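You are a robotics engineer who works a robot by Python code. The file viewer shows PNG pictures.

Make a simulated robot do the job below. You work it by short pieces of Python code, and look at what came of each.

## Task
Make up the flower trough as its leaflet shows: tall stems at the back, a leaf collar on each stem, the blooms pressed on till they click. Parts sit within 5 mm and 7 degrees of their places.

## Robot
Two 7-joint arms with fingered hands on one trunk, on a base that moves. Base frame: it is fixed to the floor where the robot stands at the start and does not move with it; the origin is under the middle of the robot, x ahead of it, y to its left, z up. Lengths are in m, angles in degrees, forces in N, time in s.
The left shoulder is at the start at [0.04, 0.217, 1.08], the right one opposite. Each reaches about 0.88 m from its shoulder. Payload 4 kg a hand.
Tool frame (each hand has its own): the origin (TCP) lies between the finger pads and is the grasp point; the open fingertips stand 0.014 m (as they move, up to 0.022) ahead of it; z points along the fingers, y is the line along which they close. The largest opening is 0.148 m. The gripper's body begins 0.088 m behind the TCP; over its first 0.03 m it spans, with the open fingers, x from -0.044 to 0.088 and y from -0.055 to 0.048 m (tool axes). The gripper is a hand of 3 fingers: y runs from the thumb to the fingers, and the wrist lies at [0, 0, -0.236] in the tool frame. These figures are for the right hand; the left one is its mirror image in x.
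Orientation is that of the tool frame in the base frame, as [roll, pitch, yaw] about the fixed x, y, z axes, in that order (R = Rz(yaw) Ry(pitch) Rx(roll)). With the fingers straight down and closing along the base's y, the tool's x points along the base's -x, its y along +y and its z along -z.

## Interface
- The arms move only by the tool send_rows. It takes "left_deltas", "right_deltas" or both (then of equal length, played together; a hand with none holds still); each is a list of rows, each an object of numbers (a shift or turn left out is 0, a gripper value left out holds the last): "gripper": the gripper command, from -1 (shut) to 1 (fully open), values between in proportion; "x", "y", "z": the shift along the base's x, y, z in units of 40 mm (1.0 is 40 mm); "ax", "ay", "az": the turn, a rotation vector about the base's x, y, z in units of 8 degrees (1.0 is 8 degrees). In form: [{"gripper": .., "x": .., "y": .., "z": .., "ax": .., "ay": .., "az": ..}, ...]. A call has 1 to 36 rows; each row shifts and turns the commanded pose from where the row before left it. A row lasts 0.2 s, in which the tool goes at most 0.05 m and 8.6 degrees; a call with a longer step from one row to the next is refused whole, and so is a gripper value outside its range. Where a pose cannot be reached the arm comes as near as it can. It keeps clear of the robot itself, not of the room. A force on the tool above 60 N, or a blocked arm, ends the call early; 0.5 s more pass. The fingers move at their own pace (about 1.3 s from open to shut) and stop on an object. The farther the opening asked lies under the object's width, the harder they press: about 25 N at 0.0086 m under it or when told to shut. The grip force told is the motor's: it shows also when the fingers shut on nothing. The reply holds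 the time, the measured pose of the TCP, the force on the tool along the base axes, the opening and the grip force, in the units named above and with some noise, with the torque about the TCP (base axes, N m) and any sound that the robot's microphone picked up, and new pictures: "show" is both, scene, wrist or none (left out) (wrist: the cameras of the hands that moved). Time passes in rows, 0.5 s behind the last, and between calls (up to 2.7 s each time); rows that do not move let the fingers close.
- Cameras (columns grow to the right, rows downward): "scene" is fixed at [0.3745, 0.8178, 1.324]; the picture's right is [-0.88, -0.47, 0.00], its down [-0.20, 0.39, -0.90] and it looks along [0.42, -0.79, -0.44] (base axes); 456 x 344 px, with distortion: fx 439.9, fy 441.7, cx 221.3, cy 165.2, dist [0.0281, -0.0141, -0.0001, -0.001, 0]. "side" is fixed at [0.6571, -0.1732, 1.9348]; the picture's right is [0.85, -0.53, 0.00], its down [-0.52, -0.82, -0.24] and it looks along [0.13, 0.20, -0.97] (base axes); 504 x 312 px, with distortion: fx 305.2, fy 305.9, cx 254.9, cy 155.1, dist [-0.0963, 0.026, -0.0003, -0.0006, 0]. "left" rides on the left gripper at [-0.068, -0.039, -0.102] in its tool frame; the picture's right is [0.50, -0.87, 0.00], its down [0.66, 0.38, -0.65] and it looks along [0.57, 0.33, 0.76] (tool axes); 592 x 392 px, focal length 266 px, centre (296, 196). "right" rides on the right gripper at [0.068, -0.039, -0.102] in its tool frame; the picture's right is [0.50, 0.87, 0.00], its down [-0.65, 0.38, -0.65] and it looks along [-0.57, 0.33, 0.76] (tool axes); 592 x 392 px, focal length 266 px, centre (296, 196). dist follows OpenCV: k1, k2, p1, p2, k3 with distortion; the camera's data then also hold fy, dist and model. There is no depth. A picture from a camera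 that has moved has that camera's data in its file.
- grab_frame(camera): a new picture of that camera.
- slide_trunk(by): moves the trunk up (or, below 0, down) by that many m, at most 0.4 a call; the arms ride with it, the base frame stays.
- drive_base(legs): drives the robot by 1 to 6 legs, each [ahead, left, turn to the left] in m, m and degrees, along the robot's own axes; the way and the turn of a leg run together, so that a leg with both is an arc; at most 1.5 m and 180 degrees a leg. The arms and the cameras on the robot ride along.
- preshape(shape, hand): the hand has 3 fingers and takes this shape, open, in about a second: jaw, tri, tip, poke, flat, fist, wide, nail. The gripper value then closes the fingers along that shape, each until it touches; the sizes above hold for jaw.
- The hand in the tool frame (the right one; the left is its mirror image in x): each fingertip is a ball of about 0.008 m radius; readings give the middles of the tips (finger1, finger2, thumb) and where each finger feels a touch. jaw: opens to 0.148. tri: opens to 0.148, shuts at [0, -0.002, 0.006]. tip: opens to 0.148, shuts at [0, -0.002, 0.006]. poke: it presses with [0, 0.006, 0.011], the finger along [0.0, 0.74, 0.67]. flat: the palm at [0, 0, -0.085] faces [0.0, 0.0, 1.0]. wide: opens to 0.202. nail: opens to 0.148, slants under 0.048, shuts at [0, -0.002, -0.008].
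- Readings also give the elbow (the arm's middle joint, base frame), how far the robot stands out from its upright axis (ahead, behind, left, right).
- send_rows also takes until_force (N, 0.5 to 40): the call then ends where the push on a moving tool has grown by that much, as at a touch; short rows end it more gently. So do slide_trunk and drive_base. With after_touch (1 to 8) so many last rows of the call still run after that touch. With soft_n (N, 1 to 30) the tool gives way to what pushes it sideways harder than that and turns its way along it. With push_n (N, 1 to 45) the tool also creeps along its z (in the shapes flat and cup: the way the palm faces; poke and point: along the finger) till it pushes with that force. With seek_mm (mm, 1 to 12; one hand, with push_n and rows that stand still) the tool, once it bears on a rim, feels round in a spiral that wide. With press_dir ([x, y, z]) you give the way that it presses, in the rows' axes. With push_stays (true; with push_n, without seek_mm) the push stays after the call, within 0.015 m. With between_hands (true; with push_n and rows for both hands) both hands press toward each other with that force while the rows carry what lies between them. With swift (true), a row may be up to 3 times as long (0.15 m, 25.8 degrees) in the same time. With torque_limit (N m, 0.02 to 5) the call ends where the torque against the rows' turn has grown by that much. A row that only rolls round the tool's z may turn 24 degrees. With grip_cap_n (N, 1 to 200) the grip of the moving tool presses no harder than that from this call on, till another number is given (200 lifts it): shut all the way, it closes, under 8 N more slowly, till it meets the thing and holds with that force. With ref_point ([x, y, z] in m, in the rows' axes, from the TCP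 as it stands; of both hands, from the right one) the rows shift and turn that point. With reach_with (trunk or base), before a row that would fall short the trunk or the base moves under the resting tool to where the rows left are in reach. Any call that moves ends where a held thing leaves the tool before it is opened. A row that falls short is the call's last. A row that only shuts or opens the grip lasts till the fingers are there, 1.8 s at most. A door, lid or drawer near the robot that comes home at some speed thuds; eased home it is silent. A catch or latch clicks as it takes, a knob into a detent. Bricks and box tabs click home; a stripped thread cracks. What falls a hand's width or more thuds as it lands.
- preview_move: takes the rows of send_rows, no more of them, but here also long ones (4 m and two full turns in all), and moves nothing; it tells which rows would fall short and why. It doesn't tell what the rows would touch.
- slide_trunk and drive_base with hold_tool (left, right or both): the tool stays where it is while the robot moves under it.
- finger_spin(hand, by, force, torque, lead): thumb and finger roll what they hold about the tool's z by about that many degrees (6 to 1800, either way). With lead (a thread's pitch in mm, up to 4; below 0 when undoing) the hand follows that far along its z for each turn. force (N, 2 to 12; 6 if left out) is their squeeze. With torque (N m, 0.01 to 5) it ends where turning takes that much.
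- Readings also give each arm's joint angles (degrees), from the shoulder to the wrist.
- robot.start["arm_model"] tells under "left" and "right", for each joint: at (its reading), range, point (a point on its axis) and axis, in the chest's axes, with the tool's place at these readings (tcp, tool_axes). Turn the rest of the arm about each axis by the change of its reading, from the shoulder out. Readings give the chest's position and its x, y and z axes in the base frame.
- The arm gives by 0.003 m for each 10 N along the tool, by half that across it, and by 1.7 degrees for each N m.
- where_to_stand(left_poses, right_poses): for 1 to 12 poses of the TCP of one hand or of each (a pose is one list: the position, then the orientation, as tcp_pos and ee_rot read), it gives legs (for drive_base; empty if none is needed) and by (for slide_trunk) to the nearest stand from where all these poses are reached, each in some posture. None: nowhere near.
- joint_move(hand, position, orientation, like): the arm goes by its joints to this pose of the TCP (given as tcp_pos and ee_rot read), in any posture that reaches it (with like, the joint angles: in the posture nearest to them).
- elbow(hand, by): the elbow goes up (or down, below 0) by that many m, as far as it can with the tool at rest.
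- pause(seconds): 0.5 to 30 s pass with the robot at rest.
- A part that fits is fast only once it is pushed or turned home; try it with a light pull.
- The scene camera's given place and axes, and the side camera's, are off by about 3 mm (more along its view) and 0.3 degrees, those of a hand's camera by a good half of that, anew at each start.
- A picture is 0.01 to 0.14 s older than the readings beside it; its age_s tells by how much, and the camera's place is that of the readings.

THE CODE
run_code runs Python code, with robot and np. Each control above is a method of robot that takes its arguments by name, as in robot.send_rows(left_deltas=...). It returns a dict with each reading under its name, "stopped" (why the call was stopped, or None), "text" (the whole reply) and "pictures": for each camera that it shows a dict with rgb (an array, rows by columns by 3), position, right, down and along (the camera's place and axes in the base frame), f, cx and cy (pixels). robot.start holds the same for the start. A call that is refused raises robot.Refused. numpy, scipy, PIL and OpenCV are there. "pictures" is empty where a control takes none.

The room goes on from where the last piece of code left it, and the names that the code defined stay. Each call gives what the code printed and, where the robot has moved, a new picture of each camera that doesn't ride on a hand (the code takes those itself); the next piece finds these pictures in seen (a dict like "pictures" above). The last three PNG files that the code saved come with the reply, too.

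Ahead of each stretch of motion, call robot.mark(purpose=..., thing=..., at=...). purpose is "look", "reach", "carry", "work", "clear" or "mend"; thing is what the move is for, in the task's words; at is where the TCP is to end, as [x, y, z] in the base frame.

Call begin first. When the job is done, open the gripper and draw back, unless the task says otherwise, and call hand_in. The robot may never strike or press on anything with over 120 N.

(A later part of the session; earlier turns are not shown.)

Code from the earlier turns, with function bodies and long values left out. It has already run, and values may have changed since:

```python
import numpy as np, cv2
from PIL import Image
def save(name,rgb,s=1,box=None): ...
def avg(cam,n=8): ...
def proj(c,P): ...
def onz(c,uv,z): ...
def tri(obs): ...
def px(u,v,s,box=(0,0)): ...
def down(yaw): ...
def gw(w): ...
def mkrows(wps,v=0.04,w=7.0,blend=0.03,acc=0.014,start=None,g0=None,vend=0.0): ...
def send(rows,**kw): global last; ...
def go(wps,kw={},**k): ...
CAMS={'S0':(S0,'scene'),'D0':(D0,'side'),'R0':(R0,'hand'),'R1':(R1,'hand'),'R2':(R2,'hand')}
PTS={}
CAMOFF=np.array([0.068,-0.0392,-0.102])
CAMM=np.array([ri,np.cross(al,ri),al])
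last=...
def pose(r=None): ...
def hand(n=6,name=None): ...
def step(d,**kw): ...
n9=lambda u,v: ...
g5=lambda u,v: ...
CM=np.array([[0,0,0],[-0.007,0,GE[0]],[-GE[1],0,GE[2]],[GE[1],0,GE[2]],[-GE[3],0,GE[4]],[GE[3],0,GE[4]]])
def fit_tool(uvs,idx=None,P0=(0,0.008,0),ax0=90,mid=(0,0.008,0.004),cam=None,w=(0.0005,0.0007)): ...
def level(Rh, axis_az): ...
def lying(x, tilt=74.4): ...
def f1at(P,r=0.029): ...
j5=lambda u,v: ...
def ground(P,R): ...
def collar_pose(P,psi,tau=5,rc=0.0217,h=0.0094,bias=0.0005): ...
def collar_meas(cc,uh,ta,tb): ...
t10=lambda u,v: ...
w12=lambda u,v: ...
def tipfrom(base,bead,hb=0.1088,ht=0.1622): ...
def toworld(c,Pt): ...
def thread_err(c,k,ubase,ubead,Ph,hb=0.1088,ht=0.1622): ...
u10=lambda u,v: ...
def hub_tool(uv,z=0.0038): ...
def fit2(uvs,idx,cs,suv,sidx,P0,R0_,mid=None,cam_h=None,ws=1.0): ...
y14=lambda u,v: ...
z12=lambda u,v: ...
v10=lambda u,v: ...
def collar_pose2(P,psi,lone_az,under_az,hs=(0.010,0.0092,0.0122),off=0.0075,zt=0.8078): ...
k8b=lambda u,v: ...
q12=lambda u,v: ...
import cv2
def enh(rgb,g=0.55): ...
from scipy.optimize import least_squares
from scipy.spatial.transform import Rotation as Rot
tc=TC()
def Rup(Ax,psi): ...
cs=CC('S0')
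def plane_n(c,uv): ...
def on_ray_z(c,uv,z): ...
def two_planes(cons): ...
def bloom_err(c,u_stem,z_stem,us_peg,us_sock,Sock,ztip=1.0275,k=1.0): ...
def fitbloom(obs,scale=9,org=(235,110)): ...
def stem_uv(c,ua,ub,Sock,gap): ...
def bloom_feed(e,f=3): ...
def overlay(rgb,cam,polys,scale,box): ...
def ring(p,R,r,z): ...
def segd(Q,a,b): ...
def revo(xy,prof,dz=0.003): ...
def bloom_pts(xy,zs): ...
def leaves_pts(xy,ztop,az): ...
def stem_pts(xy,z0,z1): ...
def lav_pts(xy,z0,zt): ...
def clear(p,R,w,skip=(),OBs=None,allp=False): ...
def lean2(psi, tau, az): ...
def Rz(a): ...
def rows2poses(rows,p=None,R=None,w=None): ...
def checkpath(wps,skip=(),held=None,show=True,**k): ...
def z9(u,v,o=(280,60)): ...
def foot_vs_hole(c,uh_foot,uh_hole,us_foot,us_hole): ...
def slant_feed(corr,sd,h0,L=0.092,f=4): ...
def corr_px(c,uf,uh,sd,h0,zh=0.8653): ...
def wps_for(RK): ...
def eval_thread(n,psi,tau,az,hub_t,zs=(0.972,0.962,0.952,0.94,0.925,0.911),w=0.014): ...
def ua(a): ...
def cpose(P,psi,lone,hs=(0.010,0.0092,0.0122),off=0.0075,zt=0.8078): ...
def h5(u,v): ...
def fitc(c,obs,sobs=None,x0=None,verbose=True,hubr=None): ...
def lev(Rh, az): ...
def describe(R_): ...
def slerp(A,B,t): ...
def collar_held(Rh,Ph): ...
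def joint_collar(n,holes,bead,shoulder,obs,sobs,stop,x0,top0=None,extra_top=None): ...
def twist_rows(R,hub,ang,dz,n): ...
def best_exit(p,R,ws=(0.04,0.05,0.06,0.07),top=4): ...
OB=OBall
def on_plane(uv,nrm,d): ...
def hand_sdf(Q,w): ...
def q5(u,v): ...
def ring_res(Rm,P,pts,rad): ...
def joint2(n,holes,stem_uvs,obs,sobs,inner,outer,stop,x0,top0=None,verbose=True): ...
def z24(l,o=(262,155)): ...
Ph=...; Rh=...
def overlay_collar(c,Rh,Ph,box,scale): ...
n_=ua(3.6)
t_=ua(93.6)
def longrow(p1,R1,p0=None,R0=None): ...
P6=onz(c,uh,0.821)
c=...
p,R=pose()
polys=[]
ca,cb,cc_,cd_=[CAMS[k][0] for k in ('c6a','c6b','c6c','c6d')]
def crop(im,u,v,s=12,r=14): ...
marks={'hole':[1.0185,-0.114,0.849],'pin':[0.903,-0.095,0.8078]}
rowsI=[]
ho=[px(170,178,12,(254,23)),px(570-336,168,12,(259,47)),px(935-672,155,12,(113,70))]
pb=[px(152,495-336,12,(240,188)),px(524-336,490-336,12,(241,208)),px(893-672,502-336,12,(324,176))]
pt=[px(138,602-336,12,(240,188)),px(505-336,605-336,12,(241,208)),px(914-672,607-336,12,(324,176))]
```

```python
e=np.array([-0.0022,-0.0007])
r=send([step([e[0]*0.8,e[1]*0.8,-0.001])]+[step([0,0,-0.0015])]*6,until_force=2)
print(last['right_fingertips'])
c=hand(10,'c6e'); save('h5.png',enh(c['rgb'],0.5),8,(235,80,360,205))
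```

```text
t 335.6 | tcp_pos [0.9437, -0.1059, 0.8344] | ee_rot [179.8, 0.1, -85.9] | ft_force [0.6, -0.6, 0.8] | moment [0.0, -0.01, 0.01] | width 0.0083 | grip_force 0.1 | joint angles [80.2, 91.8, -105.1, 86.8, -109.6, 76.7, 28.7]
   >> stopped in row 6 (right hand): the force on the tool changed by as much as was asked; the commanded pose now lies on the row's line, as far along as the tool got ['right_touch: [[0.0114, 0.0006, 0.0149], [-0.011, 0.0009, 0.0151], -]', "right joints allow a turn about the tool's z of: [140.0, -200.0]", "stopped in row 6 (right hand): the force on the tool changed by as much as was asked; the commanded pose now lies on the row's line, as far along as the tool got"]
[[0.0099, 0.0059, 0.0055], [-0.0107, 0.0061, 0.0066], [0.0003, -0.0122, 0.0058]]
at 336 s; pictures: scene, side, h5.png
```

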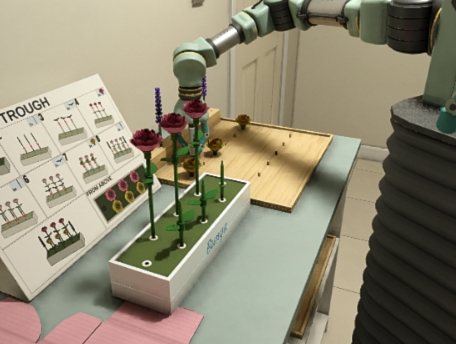

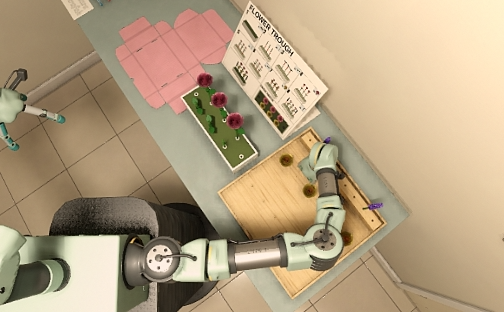

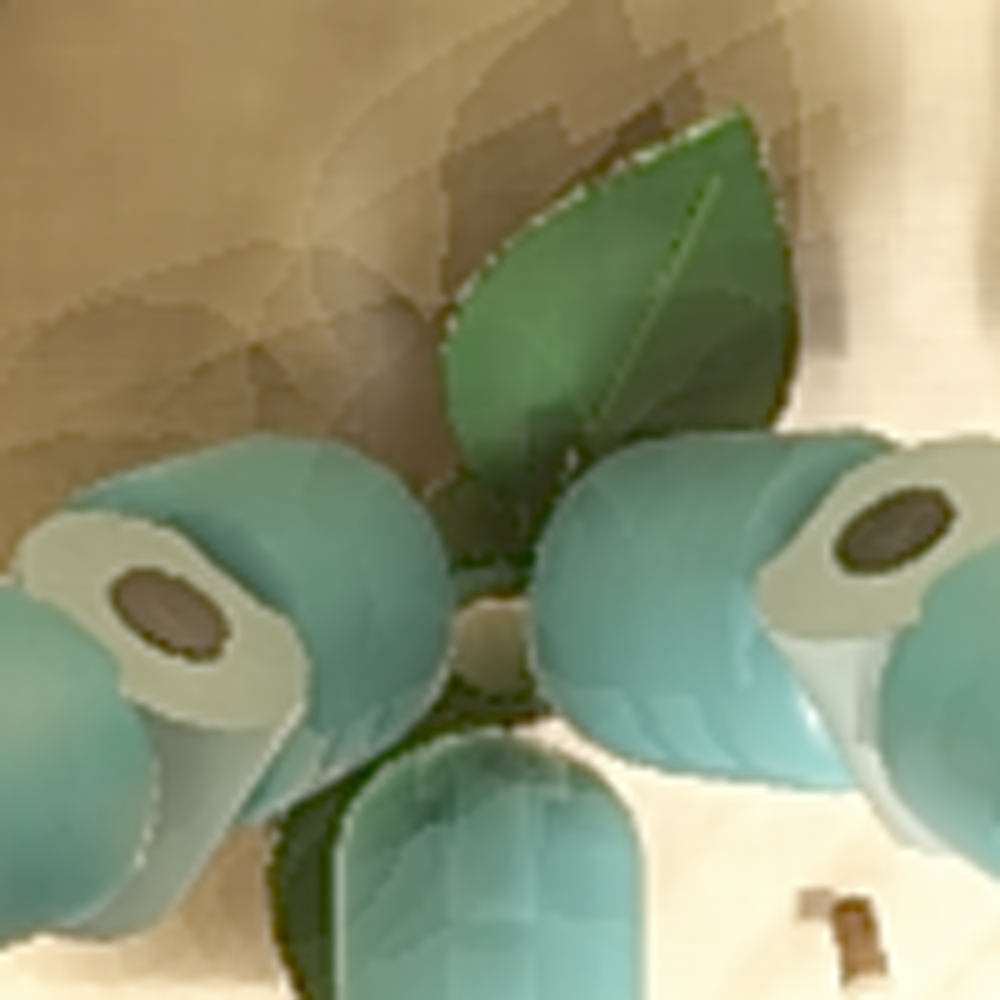

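```python
def rack_pts(x0,y0):
    F0=np.array([x0,y0,0]); return np.array([F0+t_*t+[0,0,z] for t in np.arange(-0.12,0.12,0.002) for z in np.arange(0.809,0.8495,0.002)]+[F0+t_*t+n_*d+[0,0,0.849] for t in np.arange(-0.12,0.12,0.002) for d in np.arange(0.002,0.04,0.003)])
OB['rack']=rack_pts(0.9978,-0.121)
OB['pin1']=np.array([[0.8995,-0.0945,z] for z in np.arange(0.808,0.8195,0.002)])
OB['Y2']=bloom_pts((0.9038,-0.1640),0.8078)
p,R=pose()
for sh in ((0,0),(0.001,0.003),(0.002,0.005),(0.0,0.005)):
    pg,Rg=cpose(np.array([0.9432+sh[0],-0.106+sh[1],0]),230,320); print(sh,clear(pg,Rg,0.043,allp=True))
D=np.array([0.001,0.003,0])
us=np.array([0,0.06,0.17,0.31,0.46,0.61,0.75,0.87,0.96,1.0])
rows=[step([0,0,0])]*2+[dict(step(D*(us[i+1]-us[i])),az=-54*(us[i+1]-us[i])/8) for i in range(9)]
print(min(clear(a,b,0.008) for a,b,_ in rows2poses(rows)))
robot.mark(purpose='work',thing='last leaf collar (turn it for the grip)',at=(p+D).tolist())
r=send(rows,push_n=3)
c=hand(8,'c6f'); save('h.png',enh(c['rgb'],0.7),2); save('h5.png',enh(c['rgb'],0.5),8,(235,80,360,205))
```

```text
(0, 0) [(9.7, 'Y2', 'f1'), (10.1, 'pin1', 'f1'), (12.7, 'rack', 'th'), (21.5, 'Y1', 'f2')]
(0.001, 0.003) [(7.8, 'pin1', 'f1'), (11.5, 'rack', 'th'), (12.2, 'Y2', 'f1'), (20.8, 'Y1', 'f2')]
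(0.002, 0.005) [(6.5, 'pin1', 'f1'), (10.4, 'rack', 'th'), (13.8, 'Y2', 'f1'), (20.8, 'Y1', 'f2')]
(0.0, 0.005) [(5.5, 'pin1', 'f1'), (12.4, 'rack', 'th'), (14.4, 'Y2', 'f1'), (19.0, 'Y1', 'f2')]
(3.6, 'Y2', 'f1')
t 338.6 | tcp_pos [0.9441, -0.1031, 0.8335] | ee_rot [179.7, -0.1, -140.0] | ft_force [0.0, -0.3, 2.6] | moment [-0.02, 0.0, 0.03] | width 0.0078 | grip_force 0.0 | joint angles [77.3, 91.4, -102.4, 86.4, -109.2, 76.5, 82.9]
   >> None ['right_touch: [[0.006, 0.0033, 0.0094], [-0.0068, 0.0095, 0.0156], [0.0063, -0.0124, 0.0107]]', "right joints allow a turn about the tool's z of: [90.0, -250.0]"]
at 339 s; pictures: scene, side, h.png, h5.png
```

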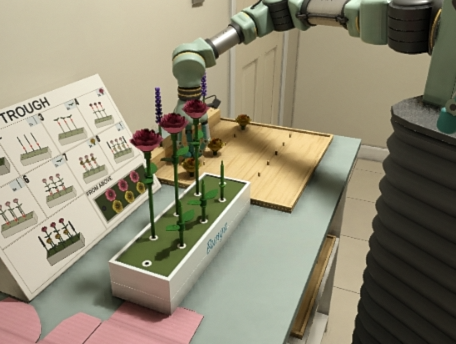

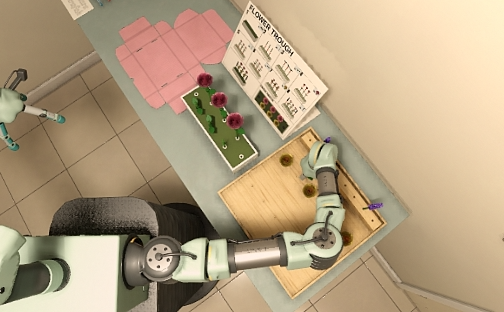

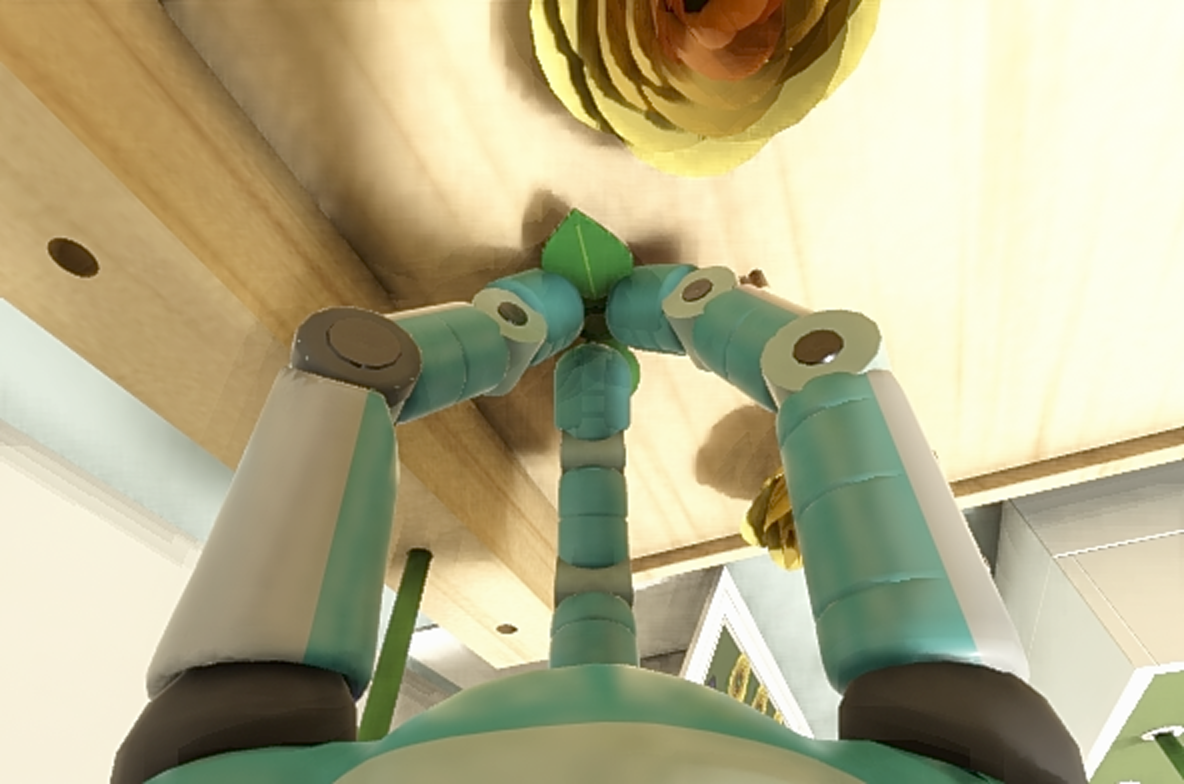

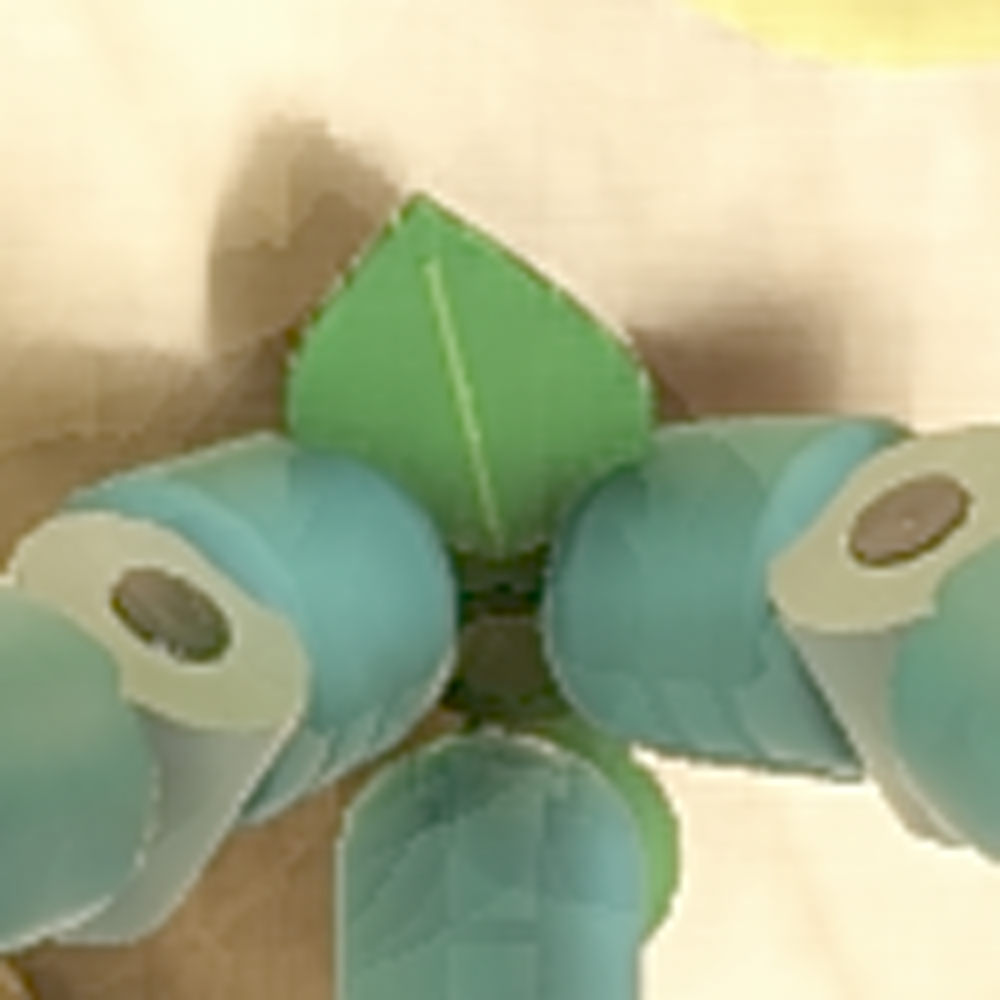

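```python
p,R=pose()
for ax in (78,70,62,55):
    res=[]
    for dx in np.arange(-0.006,0.0061,0.002):
        for dy in np.arange(-0.004,0.0161,0.002):
            pg,Rg=cpose(np.array([0.9437+dx,-0.103+dy,0]),ax+180,ax+270)
            res.append((clear(pg,Rg,0.043),round(dx,3),round(dy,3)))
    res.sort(reverse=True); print(ax,res[:2],[x for x in res if abs(x[1])<1e-4 and abs(x[2])<1e-4])
print([clear(p,down(a),0.008) for a in (220,210,200,195)])
```

```text
78 [((-2.4, 'rack', 'th'), np.float64(0.002), np.float64(0.012)), ((-3.0, 'Y1', 'f2'), np.float64(0.002), np.float64(0.014))] [((-9.3, 'Y2', 'f1'), np.float64(0.0), np.float64(0.0))]
70 [((1.7, 'Y1', 'f2'), np.float64(0.0), np.float64(0.01)), ((1.0, 'Y2', 'f1'), np.float64(0.0), np.float64(0.008))] [((-6.5, 'Y2', 'f1'), np.float64(0.0), np.float64(0.0))]
62 [((6.8, 'Y2', 'f1'), np.float64(-0.002), np.float64(0.006)), ((5.9, 'Y1', 'f2'), np.float64(-0.002), np.float64(0.008))] [((0.6, 'Y2', 'f1'), np.float64(0.0), np.float64(0.0))]
55 [((8.9, 'pin1', 'f1'), np.float64(0.0), np.float64(0.002)), ((8.8, 'Y2', 'f1'), np.float64(-0.004), np.float64(0.0))] [((7.4, 'Y2', 'f1'), np.float64(0.0), np.float64(0.0))]
[(20.0, 'Y2', 'f1'), (19.5, 'pin1', 'f1'), (18.3, 'rack', 'f2'), (16.2, 'rack', 'f2')]
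at 339 s; pictures: none, as the robot has not moved
```

```python
p,R=pose(); D=np.array([-0.001,0.002,0])
us=np.array([0,0.15,0.45,0.8,1.0])
rows=[dict(step(D*(us[i+1]-us[i])),az=-22*(us[i+1]-us[i])/8) for i in range(4)]+[step([0,0,0.002]),step([0,0,0.004])]
pe,Re,_=rows2poses(rows)[-1]
pg,Rg=cpose(np.array([0.943,-0.101,0]),236,326)
rows+=mkrows([(pe+[0,0,0.007],None,gw(0.014),0.008),(pg+[0,0,0.021],Rg,gw(0.043))],start=(pe,Re),g0=gw(0.008),blend=0.004)
print(len(rows),min(clear(a,b,w) for a,b,w in rows2poses(rows)))
robot.mark(purpose='work',thing='last leaf collar (turn it for the grip)',at=(pg+[0,0,0.021]).tolist())
r=send(rows,grip_cap_n=5.5)
c=hand(8,'c6g'); save('h.png',enh(c['rgb'],0.7),2); save('h5.png',enh(c['rgb'],0.6),5,(200,40,400,220))
```

```text
15 (11.7, 'Y2', 'f1')
t 342.2 | tcp_pos [0.936, -0.0974, 0.8432] | ee_rot [179.1, 4.5, -123.9] | ft_force [0.3, -0.5, 0.5] | moment [0.05, 0.0, 0.0] | width 0.0434 | grip_force 0.0 | joint angles [74.1, 94.8, -98.4, 91.6, -108.2, 71.8, 70.1]
   >> None ["right joints allow a turn about the tool's z of: [100.0, -240.0]"]
at 342 s; pictures: scene, side, h.png, h5.png
```

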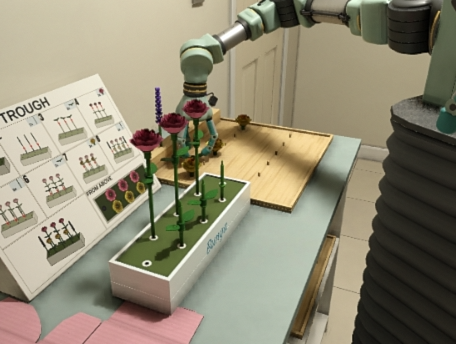

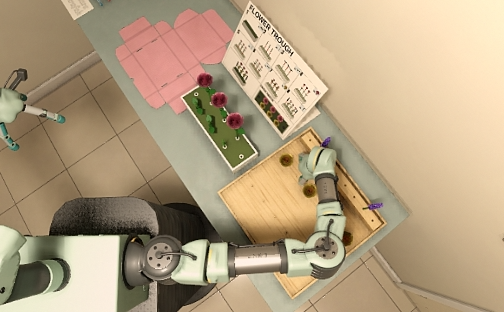

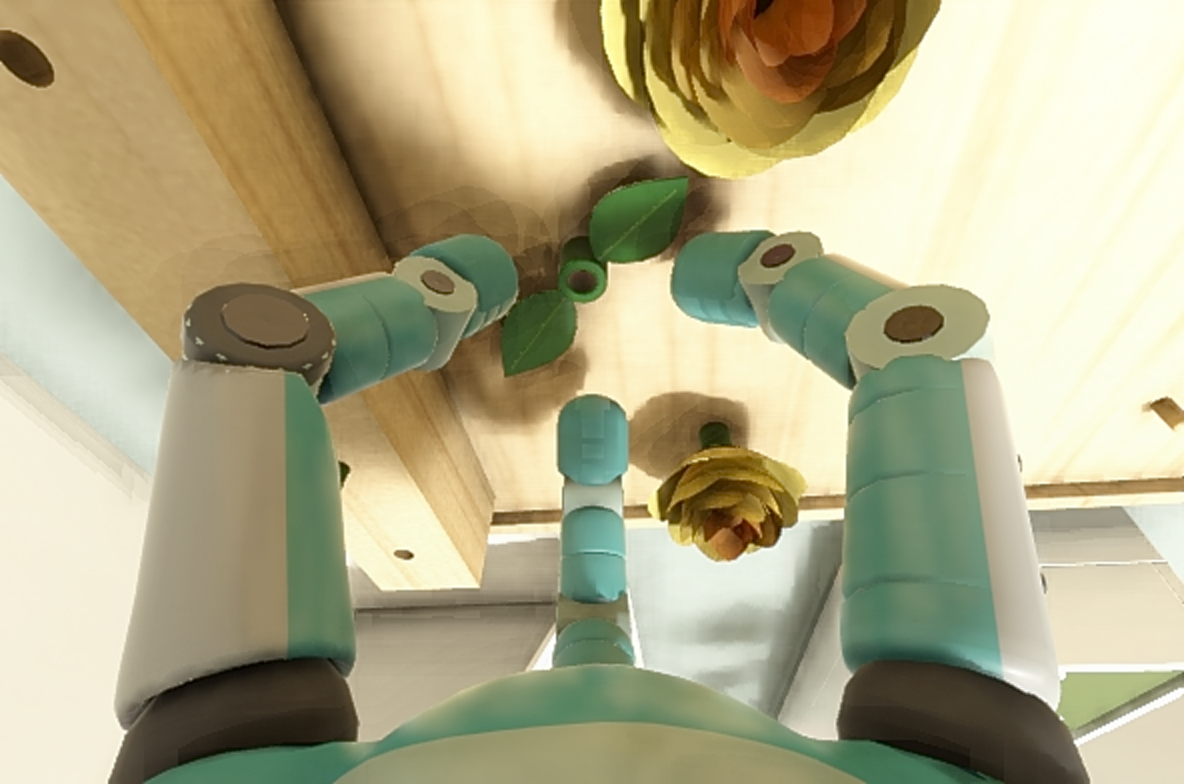

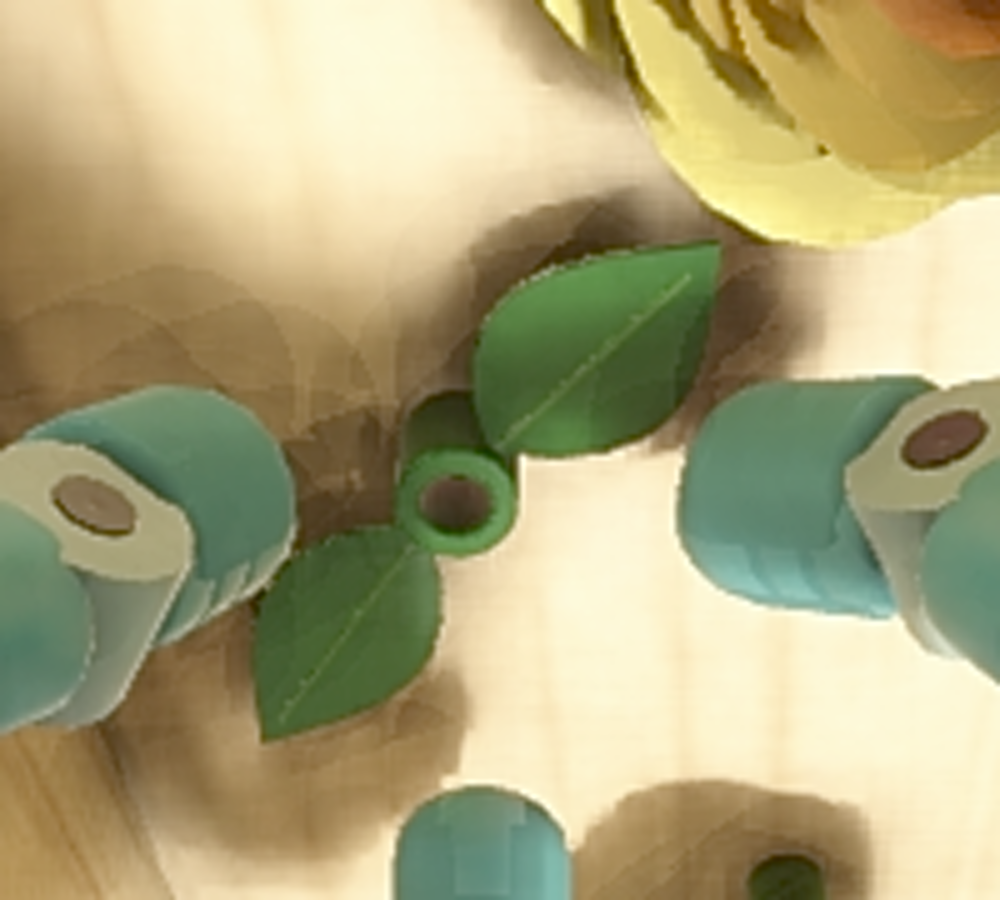

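```python
b=(200,40)
P,ax=collar_meas(c,px(456,501,5,b),px(720,241,5,b),px(263,742,5,b))
pg,Rg=cpose(P,ax+180,ax+270); p,R=pose()
print(pg,pg-p,describe(Rg),clear(pg,Rg,0.043,allp=True))
print(proj(c,np.array([0.8995,-0.0945,0.8178]))*2)
for k in CAMS: print(k,end=' ')
```

```text
hub [ 0.9385 -0.1054  0.82  ] axis 48.6 span 0.07615496362939715 mid [ 0.9384 -0.105   0.8249]
[ 0.9326 -0.1009  0.8242] [-0.0034 -0.0035 -0.019 ] {'lean': np.float64(4.7), 'az': 244, 'psi': 228} [(6.9, 'pin1', 'f1'), (13.3, 'Y2', 'f1'), (18.0, 'rack', 'th'), (18.3, 'Y1', 'f2')]
[[726.7115 302.8764]]
S0 D0 R0 R1 R2 R3 R4 R6 R7 R8 R9 R10 R11 R12 R13 R14 R17 R19 R20 R21 R22 R23 R24 R25 R26 R27 R28 R29 R30 R31 R32 R33 R34 R35 R36 R37 R38 R39 R40 R41 R42 R43 R44 R45 R46 R47 R48 R49 R50 R51 R52 R53 R54 R55 R56 R57 R58 R59 R60 R61 R62 R63 c6a c6b c6c c6d c6e c6f c6g
at 342 s; pictures: none, as the robot has not moved
```

```python
robot.mark(purpose='reach',thing='last leaf collar',at=pg.tolist())
rows=mkrows([(pg+[0,0,0.009],Rg,None,0.006),(pg+[0,0,0.003],None,None,0.004)],blend=0.004,vend=0.002)+[step([0,0,-0.0015])]*4
r=send(rows,until_force=1.5)
print(last['right_fingertips'],pose()[0]-pg)
c=hand(8,'c6h'); save('h5.png',enh(c['rgb'],0.6),5,(200,60,400,240))
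```

```text
t 345.4 | tcp_pos [0.9316, -0.1007, 0.8264] | ee_rot [178.6, 4.5, -131.4] | ft_force [-0.9, -0.2, 2.0] | moment [-0.02, 0.06, -0.02] | width 0.0425 | grip_force 0.1 | joint angles [72.1, 94.3, -100.3, 91.6, -106.9, 66.9, 79.7]
   >> stopped in row 13 (right hand): the force on the tool changed by as much as was asked; the commanded pose now lies on the row's line, as far along as the tool got ['right_touch: [[0.027, 0.0102, 0.0148], -, -]', "right joints allow a turn about the tool's z of: [90.0, -250.0]", "stopped in row 13 (right hand): the force on the tool changed by as much as was asked; the commanded pose now lies on the row's line, as far along as the tool got"]
[[0.0257, 0.0151, 0.0064], [-0.0251, 0.015, 0.0057], [-0.0002, -0.0294, 0.0061]] [-0.001   0.0002  0.0022]
at 345 s; pictures: scene, side, h5.png
```

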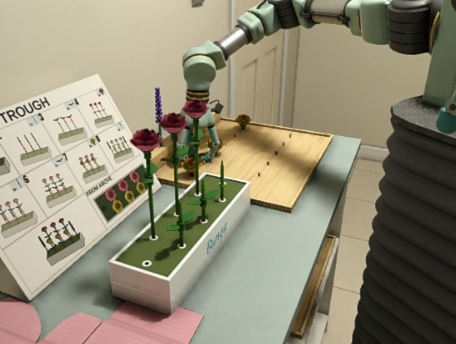

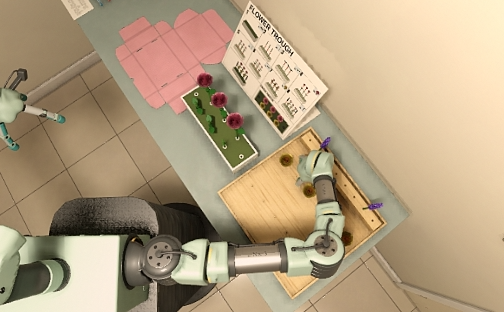

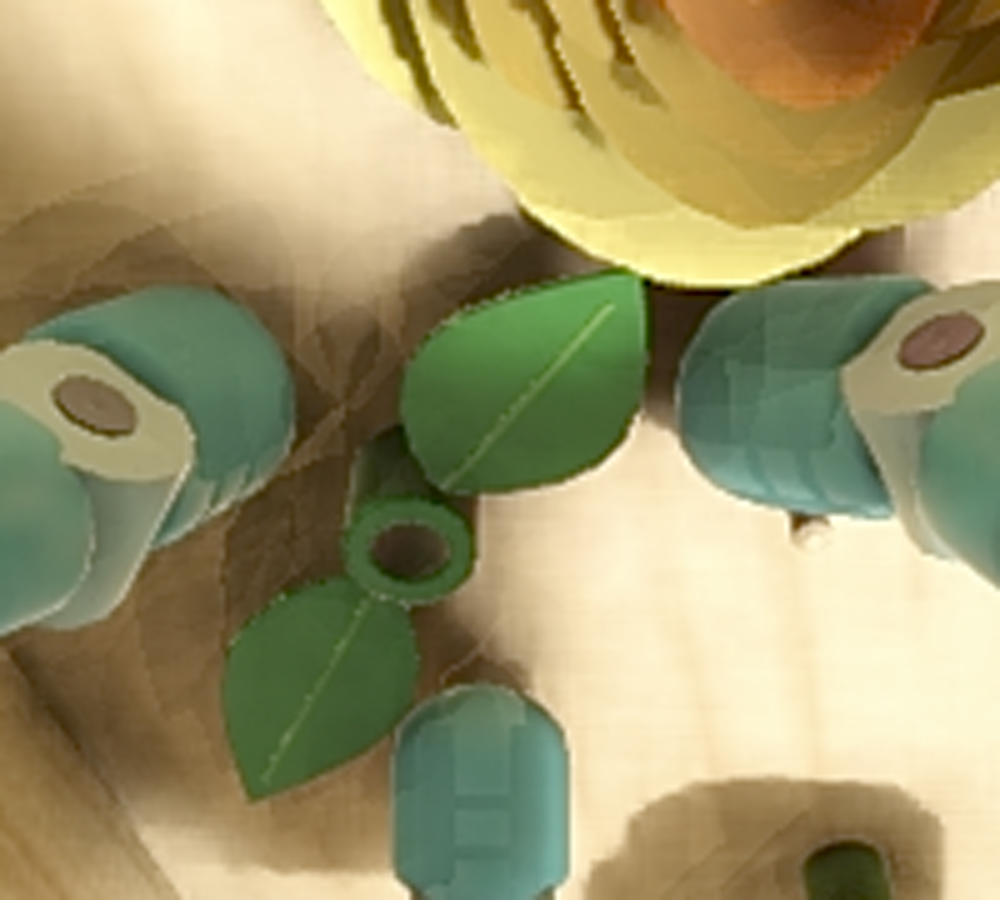

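```python
r=send([step([0,0,0.0008]),dict(gripper=-1),dict(gripper=-1)],grip_cap_n=5.5)
print(last['right_fingertips'])
c=hand(8,'c6i'); save('h5.png',enh(c['rgb'],0.6),5,(200,60,400,240))
```

```text
t 347.1 | tcp_pos [0.932, -0.1008, 0.8268] | ee_rot [178.7, 4.6, -131.4] | ft_force [-0.1, -0.4, -0.5] | moment [0.01, 0.0, -0.04] | width 0.0106 | grip_force 5.3 | joint angles [72.2, 94.4, -100.3, 91.7, -107.0, 66.8, 79.8]
   >> None ['right_mean force: [-0.3, 0.1, 0.26]', 'right_touch: [[0.0011, 0.0004, 0.0045], [-0.0105, 0.0018, 0.006], [-0.0037, -0.0086, 0.0071]]', "right joints allow a turn about the tool's z of: [90.0, -250.0]"]
[[0.0068, 0.0033, 0.0053], [-0.014, 0.0081, 0.006], [-0.0003, -0.0146, 0.0057]]
at 347 s; pictures: scene, side, h5.png
```

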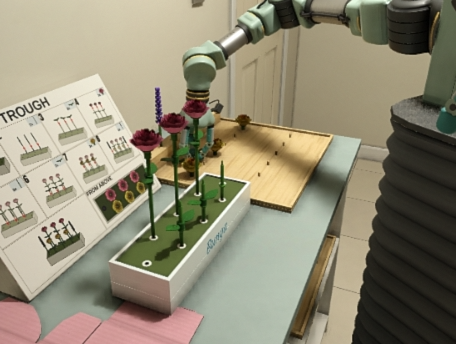

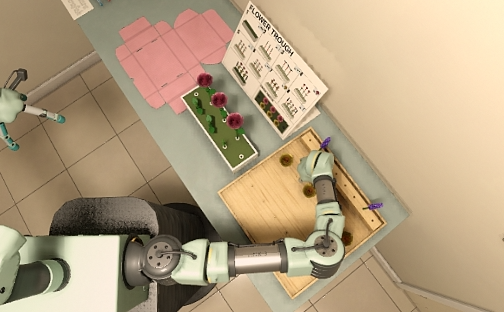

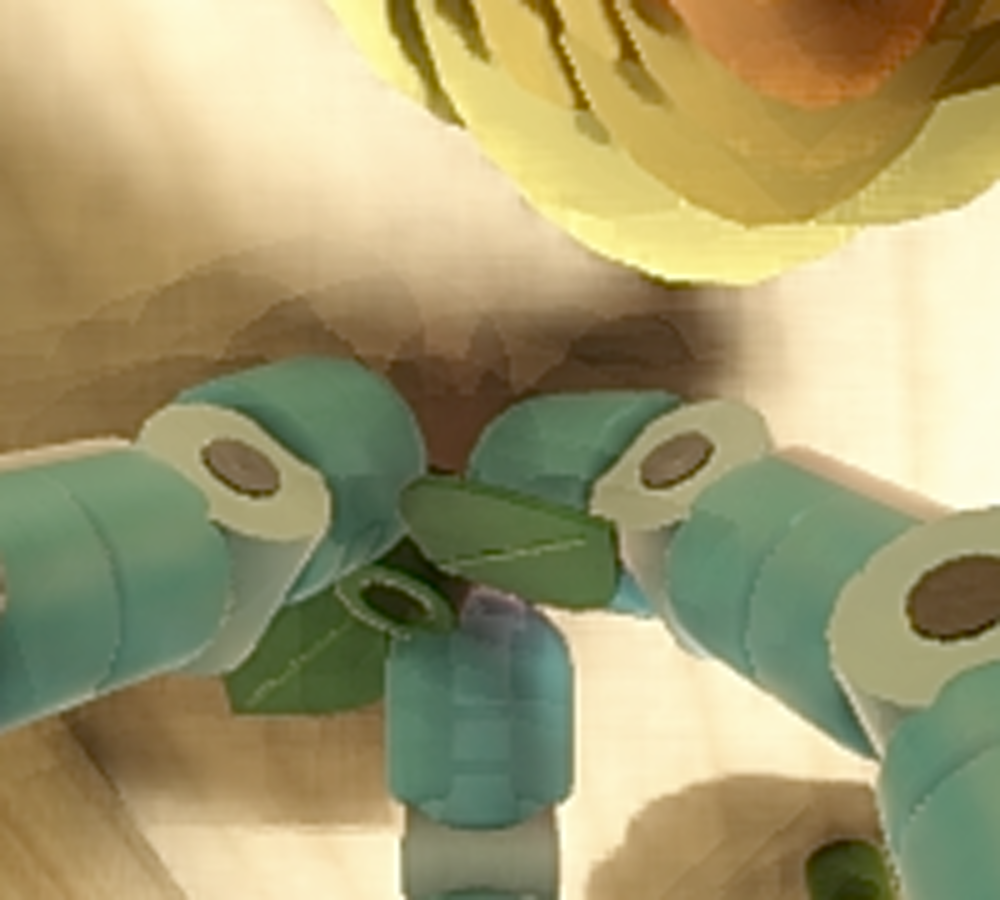

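```python
print(CM)
c=hand(16,'c6i'); save('z.png',enh(c['rgb'],0.5),12,(240,140,330,215))
```

```text
[[ 0.      0.      0.    ]
 [-0.007   0.     -0.0016]
 [-0.0345  0.      0.0046]
 [ 0.0345  0.      0.0046]
 [-0.0386  0.      0.0049]
 [ 0.0386  0.      0.0049]]
at 347 s; pictures: z.png
```

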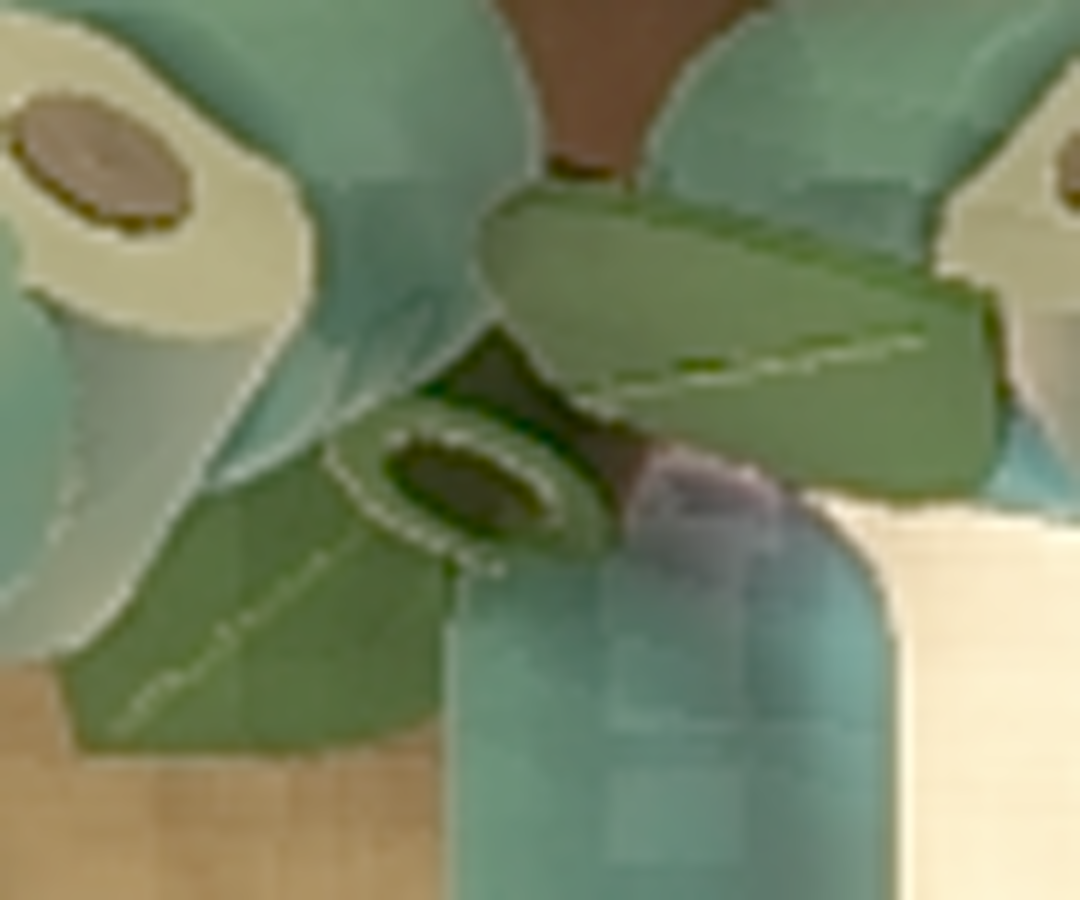

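```python
def z12(l,o=(240,140)): return [px(u,v,12,o) for u,v in l]
obs=dict(zip(range(6),z12([(468,485),(575,402),(922,338),(118,728),(997,292),(78,753)])))
outer=z12([(325,445),(420,395),(530,420),(612,510),(600,550),(500,570),(390,525)])
inner=z12([(385,465),(420,438),(500,460),(552,510),(510,538),(430,512)])
def fitc2(obs,inner,outer,x0):
    def res(x):
        Rm=Rot.from_rotvec(x[:3]).as_matrix(); P=x[3:]; Q=CM@Rm.T+P; out=[]
        for i,uv in obs.items(): out+=list((np.ravel(proj(tc,Q[i]))-uv)/0.7)
        out+=list(np.array(ring_res(Rm,P,inner,0.00385))/0.4)+list(np.array(ring_res(Rm,P,outer,0.0065))/0.4)
        out.append(((P-0.006*Rm[:,2])[2]-0.007)/0.003)
        return np.array(out)
    s_=least_squares(res,x0,x_scale=[1,1,1,.01,.01,.01]); Rm=Rot.from_rotvec(s_.x[:3]).as_matrix()
    print(np.round(s_.fun,1)); print('P',s_.x[3:],'up',Rm[:,2],'tilt',np.degrees(np.arccos(-Rm[2,2])),'x',Rm[:,0]); return Rm,s_.x[3:],s_.x
Rh,Ph,xh=fitc2(obs,inner,outer,np.r_[Rot.from_matrix(Rh).as_rotvec(),Ph])
for az in (70,80,90,100):
    R_=lev(Rh,az); out=[]
    for z in (0.977,0.94,0.9117):
        p_=np.r_[PTS['F3'][:2],z]-R_@Ph; out.append(clear(p_,R_,0.012,skip=('stemF3',)))
    out.append(clear(p_,R_,0.055,skip=('stemF3',)))
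    print(az,[float(v) for v in describe(R_).values()],out,robot.preview_move(right_deltas=[longrow(p_+[0,0,0.065],R_)])['text'].split('\n')[0][:90])
s=avg('scene',12); save('s.png',enh(s['rgb'],0.7),16,(205,150,245,210))
```

```text
[ 0.1  0.  -1.2  0.7  0.1 -1.1 -0.9  0.9 -0.1  0.9 -0.1  0.5 -0.1 -1.3 -1.2 -0.5  0.3  0.2  0.1  0.2  2.7  0.5 -1.3  1.   1.1  0.8]
P [-0.0078 -0.0055  0.0043] up [-0.4813 -0.0976 -0.8711] tilt 29.411720374453505 x [-0.8653 -0.1062  0.4899]
70 [29.4, 246.0, 255.0] [(20.4, 'leafB3', 'th'), (17.4, 'leafB3', 'th'), (22.6, 'leafF2', 'f2'), (9.8, 'leafF2', 'f2')] every row is in reach
80 [29.4, 256.0, 265.0] [(14.8, 'pinkB3', 'th'), (9.9, 'leafB3', 'th'), (23.2, 'leafB3', 'th'), (9.7, 'stemB3', 'th')] every row is in reach
90 [29.4, 266.0, 275.0] [(8.2, 'pinkB3', 'th'), (3.3, 'leafB3', 'th'), (15.8, 'leafB3', 'th'), (2.6, 'stemB3', 'th')] every row is in reach
100 [29.4, 276.0, 285.0] [(1.0, 'pinkB3', 'th'), (-1.2, 'leafB3', 'th'), (8.3, 'leafB3', 'th'), (-3.3, 'stemB3', 'th')] every row is in reach
at 347 s; pictures: scene, side, s.png
```

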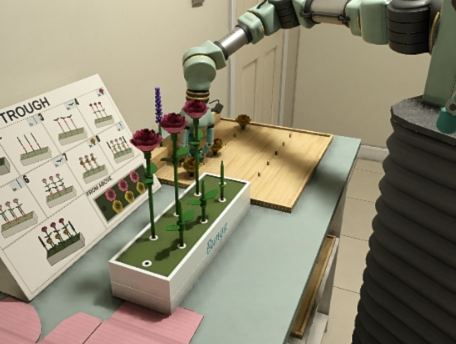

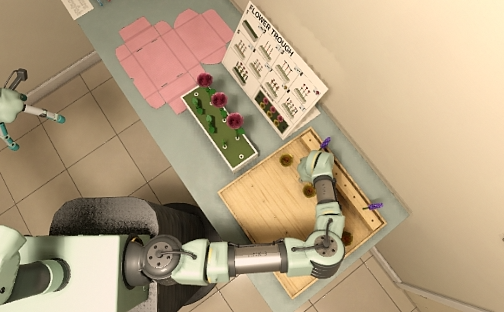

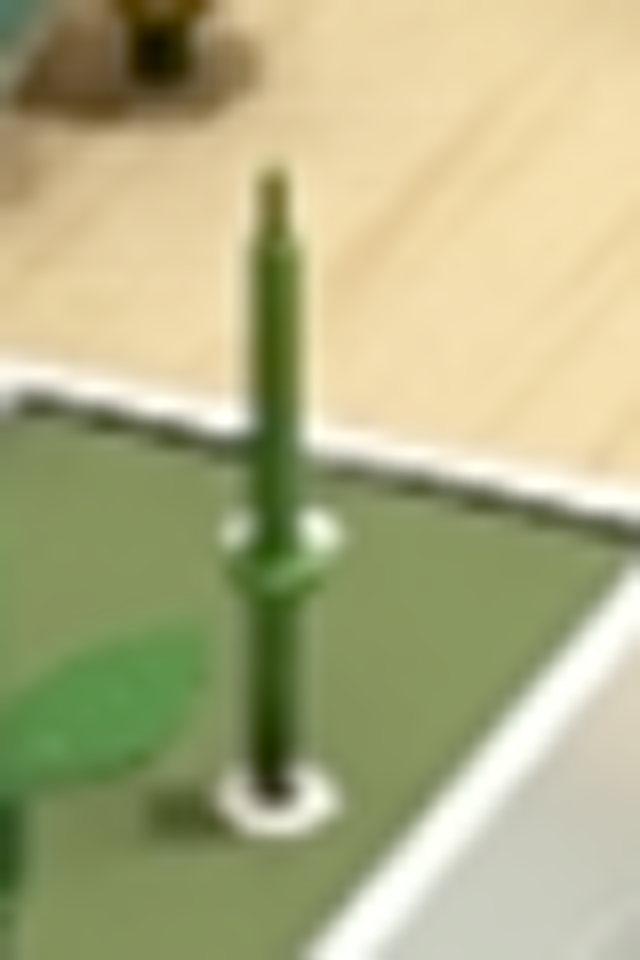

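```python
p,R=pose(); B=np.array(PTS['F3'])
ut=px(274,170,16,(205,150)); ub=px(277,795,16,(205,150))
print('base px',proj(cs,B),ub,'top px',proj(cs,np.r_[B[:2],0.9528]),ut)
stopF3=[(0.9528,ut[0]),(0.942,px(275,250,16,(205,150))[0]),(0.8985,px(277,572,16,(205,150))[0])]
R1=lev(Rh,72); ph=np.r_[B[:2],0.977]-R1@Ph
held=collar_held(Rh,Ph)
wps=[(p+[0,0,0.012],None,None,0.012),(p+[-0.004,0,0.065],None,None),(np.array([0.80,-0.03,0.965]),slerp(R,R1,0.45),None),(ph+[-0.012,-0.045,0.012],R1,None),(ph+[0,0,0.004],R1,None,0.015),(ph,R1,None,0.006)]
res=checkpath(wps,held=held,blend=0.04)
```

```text
base px [[221.6975 199.3526]] [221.8438 199.2188] top px [[222.0959 160.3452]] [221.6562 160.1562]
16 rows; worst: [([0.72, 0.123, 0.976], (11.0, 'stemF3', 'th'), 12), ([0.932, -0.101, 0.835], (12.3, 'pin1', 'f1'), 17), ([0.719, 0.122, 0.981], (14.9, 'stemF3', 'f1'), 15)]
held worst [([0.72, 0.123, 0.976], (11.0, 'stemF3', 'th'), 12), ([0.719, 0.122, 0.981], (14.9, 'stemF3', 'f1'), 15)]
right hand would fall short: row 10, 11, 12 (row 10: joint 4 at its end (1 is at the shoulder); short by 0.008 m and 1.0 degrees; another posture of the arm reaches the last pose; with reach_with the robot looks for a place from which the rows are in reach)
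right fingertips at the last pose, as now
at 347 s; pictures: scene, side
```

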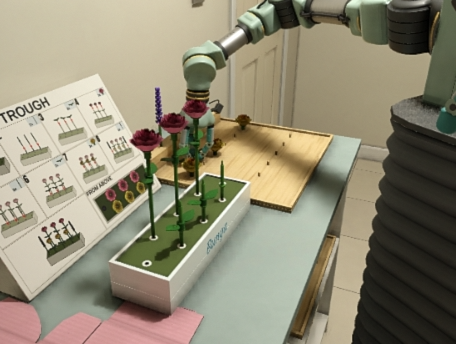

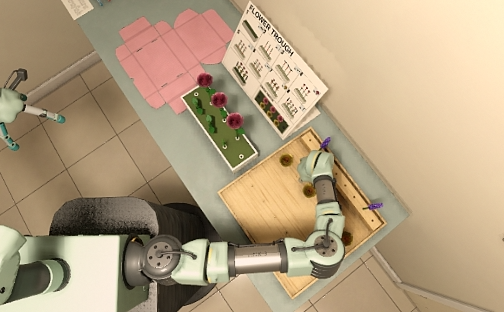

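```python
R1=lev(Rh,75); ph=np.r_[B[:2],0.977]-R1@Ph
wps=[(p+[0,0,0.012],None,None,0.012),(p+[-0.004,0,0.065],None,None),(np.array([0.80,-0.02,0.965]),slerp(R,R1,0.35),None),(ph+[0.0,-0.045,0.012],slerp(R,R1,0.72),None),(ph+[0,0,0.005],R1,None,0.015),(ph,R1,None,0.006)]
res=checkpath(wps,held=held,blend=0.04)
for x in res[7:]: print(x)
```

```text
17 rows; worst: [([0.72, 0.123, 0.976], (11.0, 'stemF3', 'th'), 12), ([0.932, -0.101, 0.835], (12.4, 'pin1', 'f1'), 17), ([0.72, 0.123, 0.981], (14.3, 'stemF3', 'f1'), 16)]
held worst [([0.72, 0.123, 0.976], (11.0, 'stemF3', 'th'), 12), ([0.72, 0.123, 0.981], (14.3, 'stemF3', 'f1'), 16)]
every row is in reach
right fingertips at the last pose, as now bent (base frame): [[0.717, 0.121, 0.967], [0.714, 0.139, 0.976], [0.736, 0.124, 0.972]]
([0.791, -0.007, 0.967], (61.4, 'leafB3', 'f2'), 74)
([0.766, 0.022, 0.975], (48.6, 'leafB3', 'f2'), 38)
([0.742, 0.051, 0.982], (39.4, 'pinkB3', 'f2'), 19)
([0.727, 0.072, 0.986], (41.4, 'pinkB3', 'f2'), 22)
([0.722, 0.084, 0.986], (34.5, 'stemF3', 'f2'), 28)
([0.72, 0.094, 0.986], (28.5, 'stemF3', 'f2'), 26)
([0.72, 0.104, 0.984], (23.5, 'stemF3', 'f2'), 21)
([0.72, 0.114, 0.983], (19.7, 'stemF3', 'th'), 17)
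([0.72, 0.123, 0.981], (14.3, 'stemF3', 'f1'), 16)
([0.72, 0.123, 0.976], (11.0, 'stemF3', 'th'), 12)
at 347 s; pictures: scene, side
```

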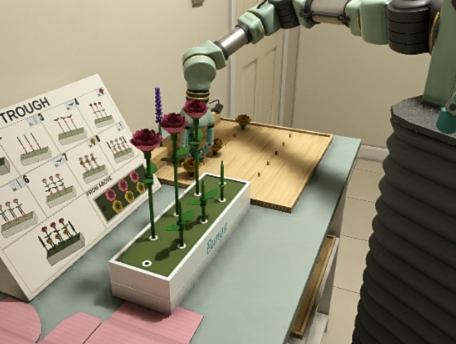

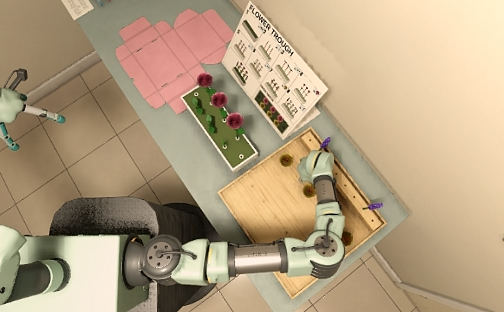

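```python
robot.mark(purpose='carry',thing='last leaf collar to the right front stem',at=ph.tolist())
r=go(wps,blend=0.04,v=0.035)
c=hand(16,'c6j'); save('h.png',enh(c['rgb'],0.7),2); save('z.png',enh(c['rgb'],0.5),12,(240,140,330,215))
s=avg('scene',16); CAMS['c6js']=(s,'scene'); save('s.png',enh(s['rgb'],0.7),14,(190,125,262,205))
```

```text
t 351.2 | tcp_pos [0.72, 0.1243, 0.9763] | ee_rot [-174.0, 29.1, -95.8] | ft_force [0.1, 0.0, -0.5] | moment [-0.01, 0.03, 0.03] | width 0.0097 | grip_force 5.9 | joint angles [75.0, 83.5, -78.6, 143.1, -140.6, 82.7, 107.4]
   >> None ['right_touch: [[0.0003, 0.0003, 0.0049], [-0.0093, 0.0016, 0.0052], [-0.0017, -0.0093, 0.0046]]', "right joints allow a turn about the tool's z of: [60.0, -280.0]"]
at 351 s; pictures: scene, side, h.png, z.png, s.png
```

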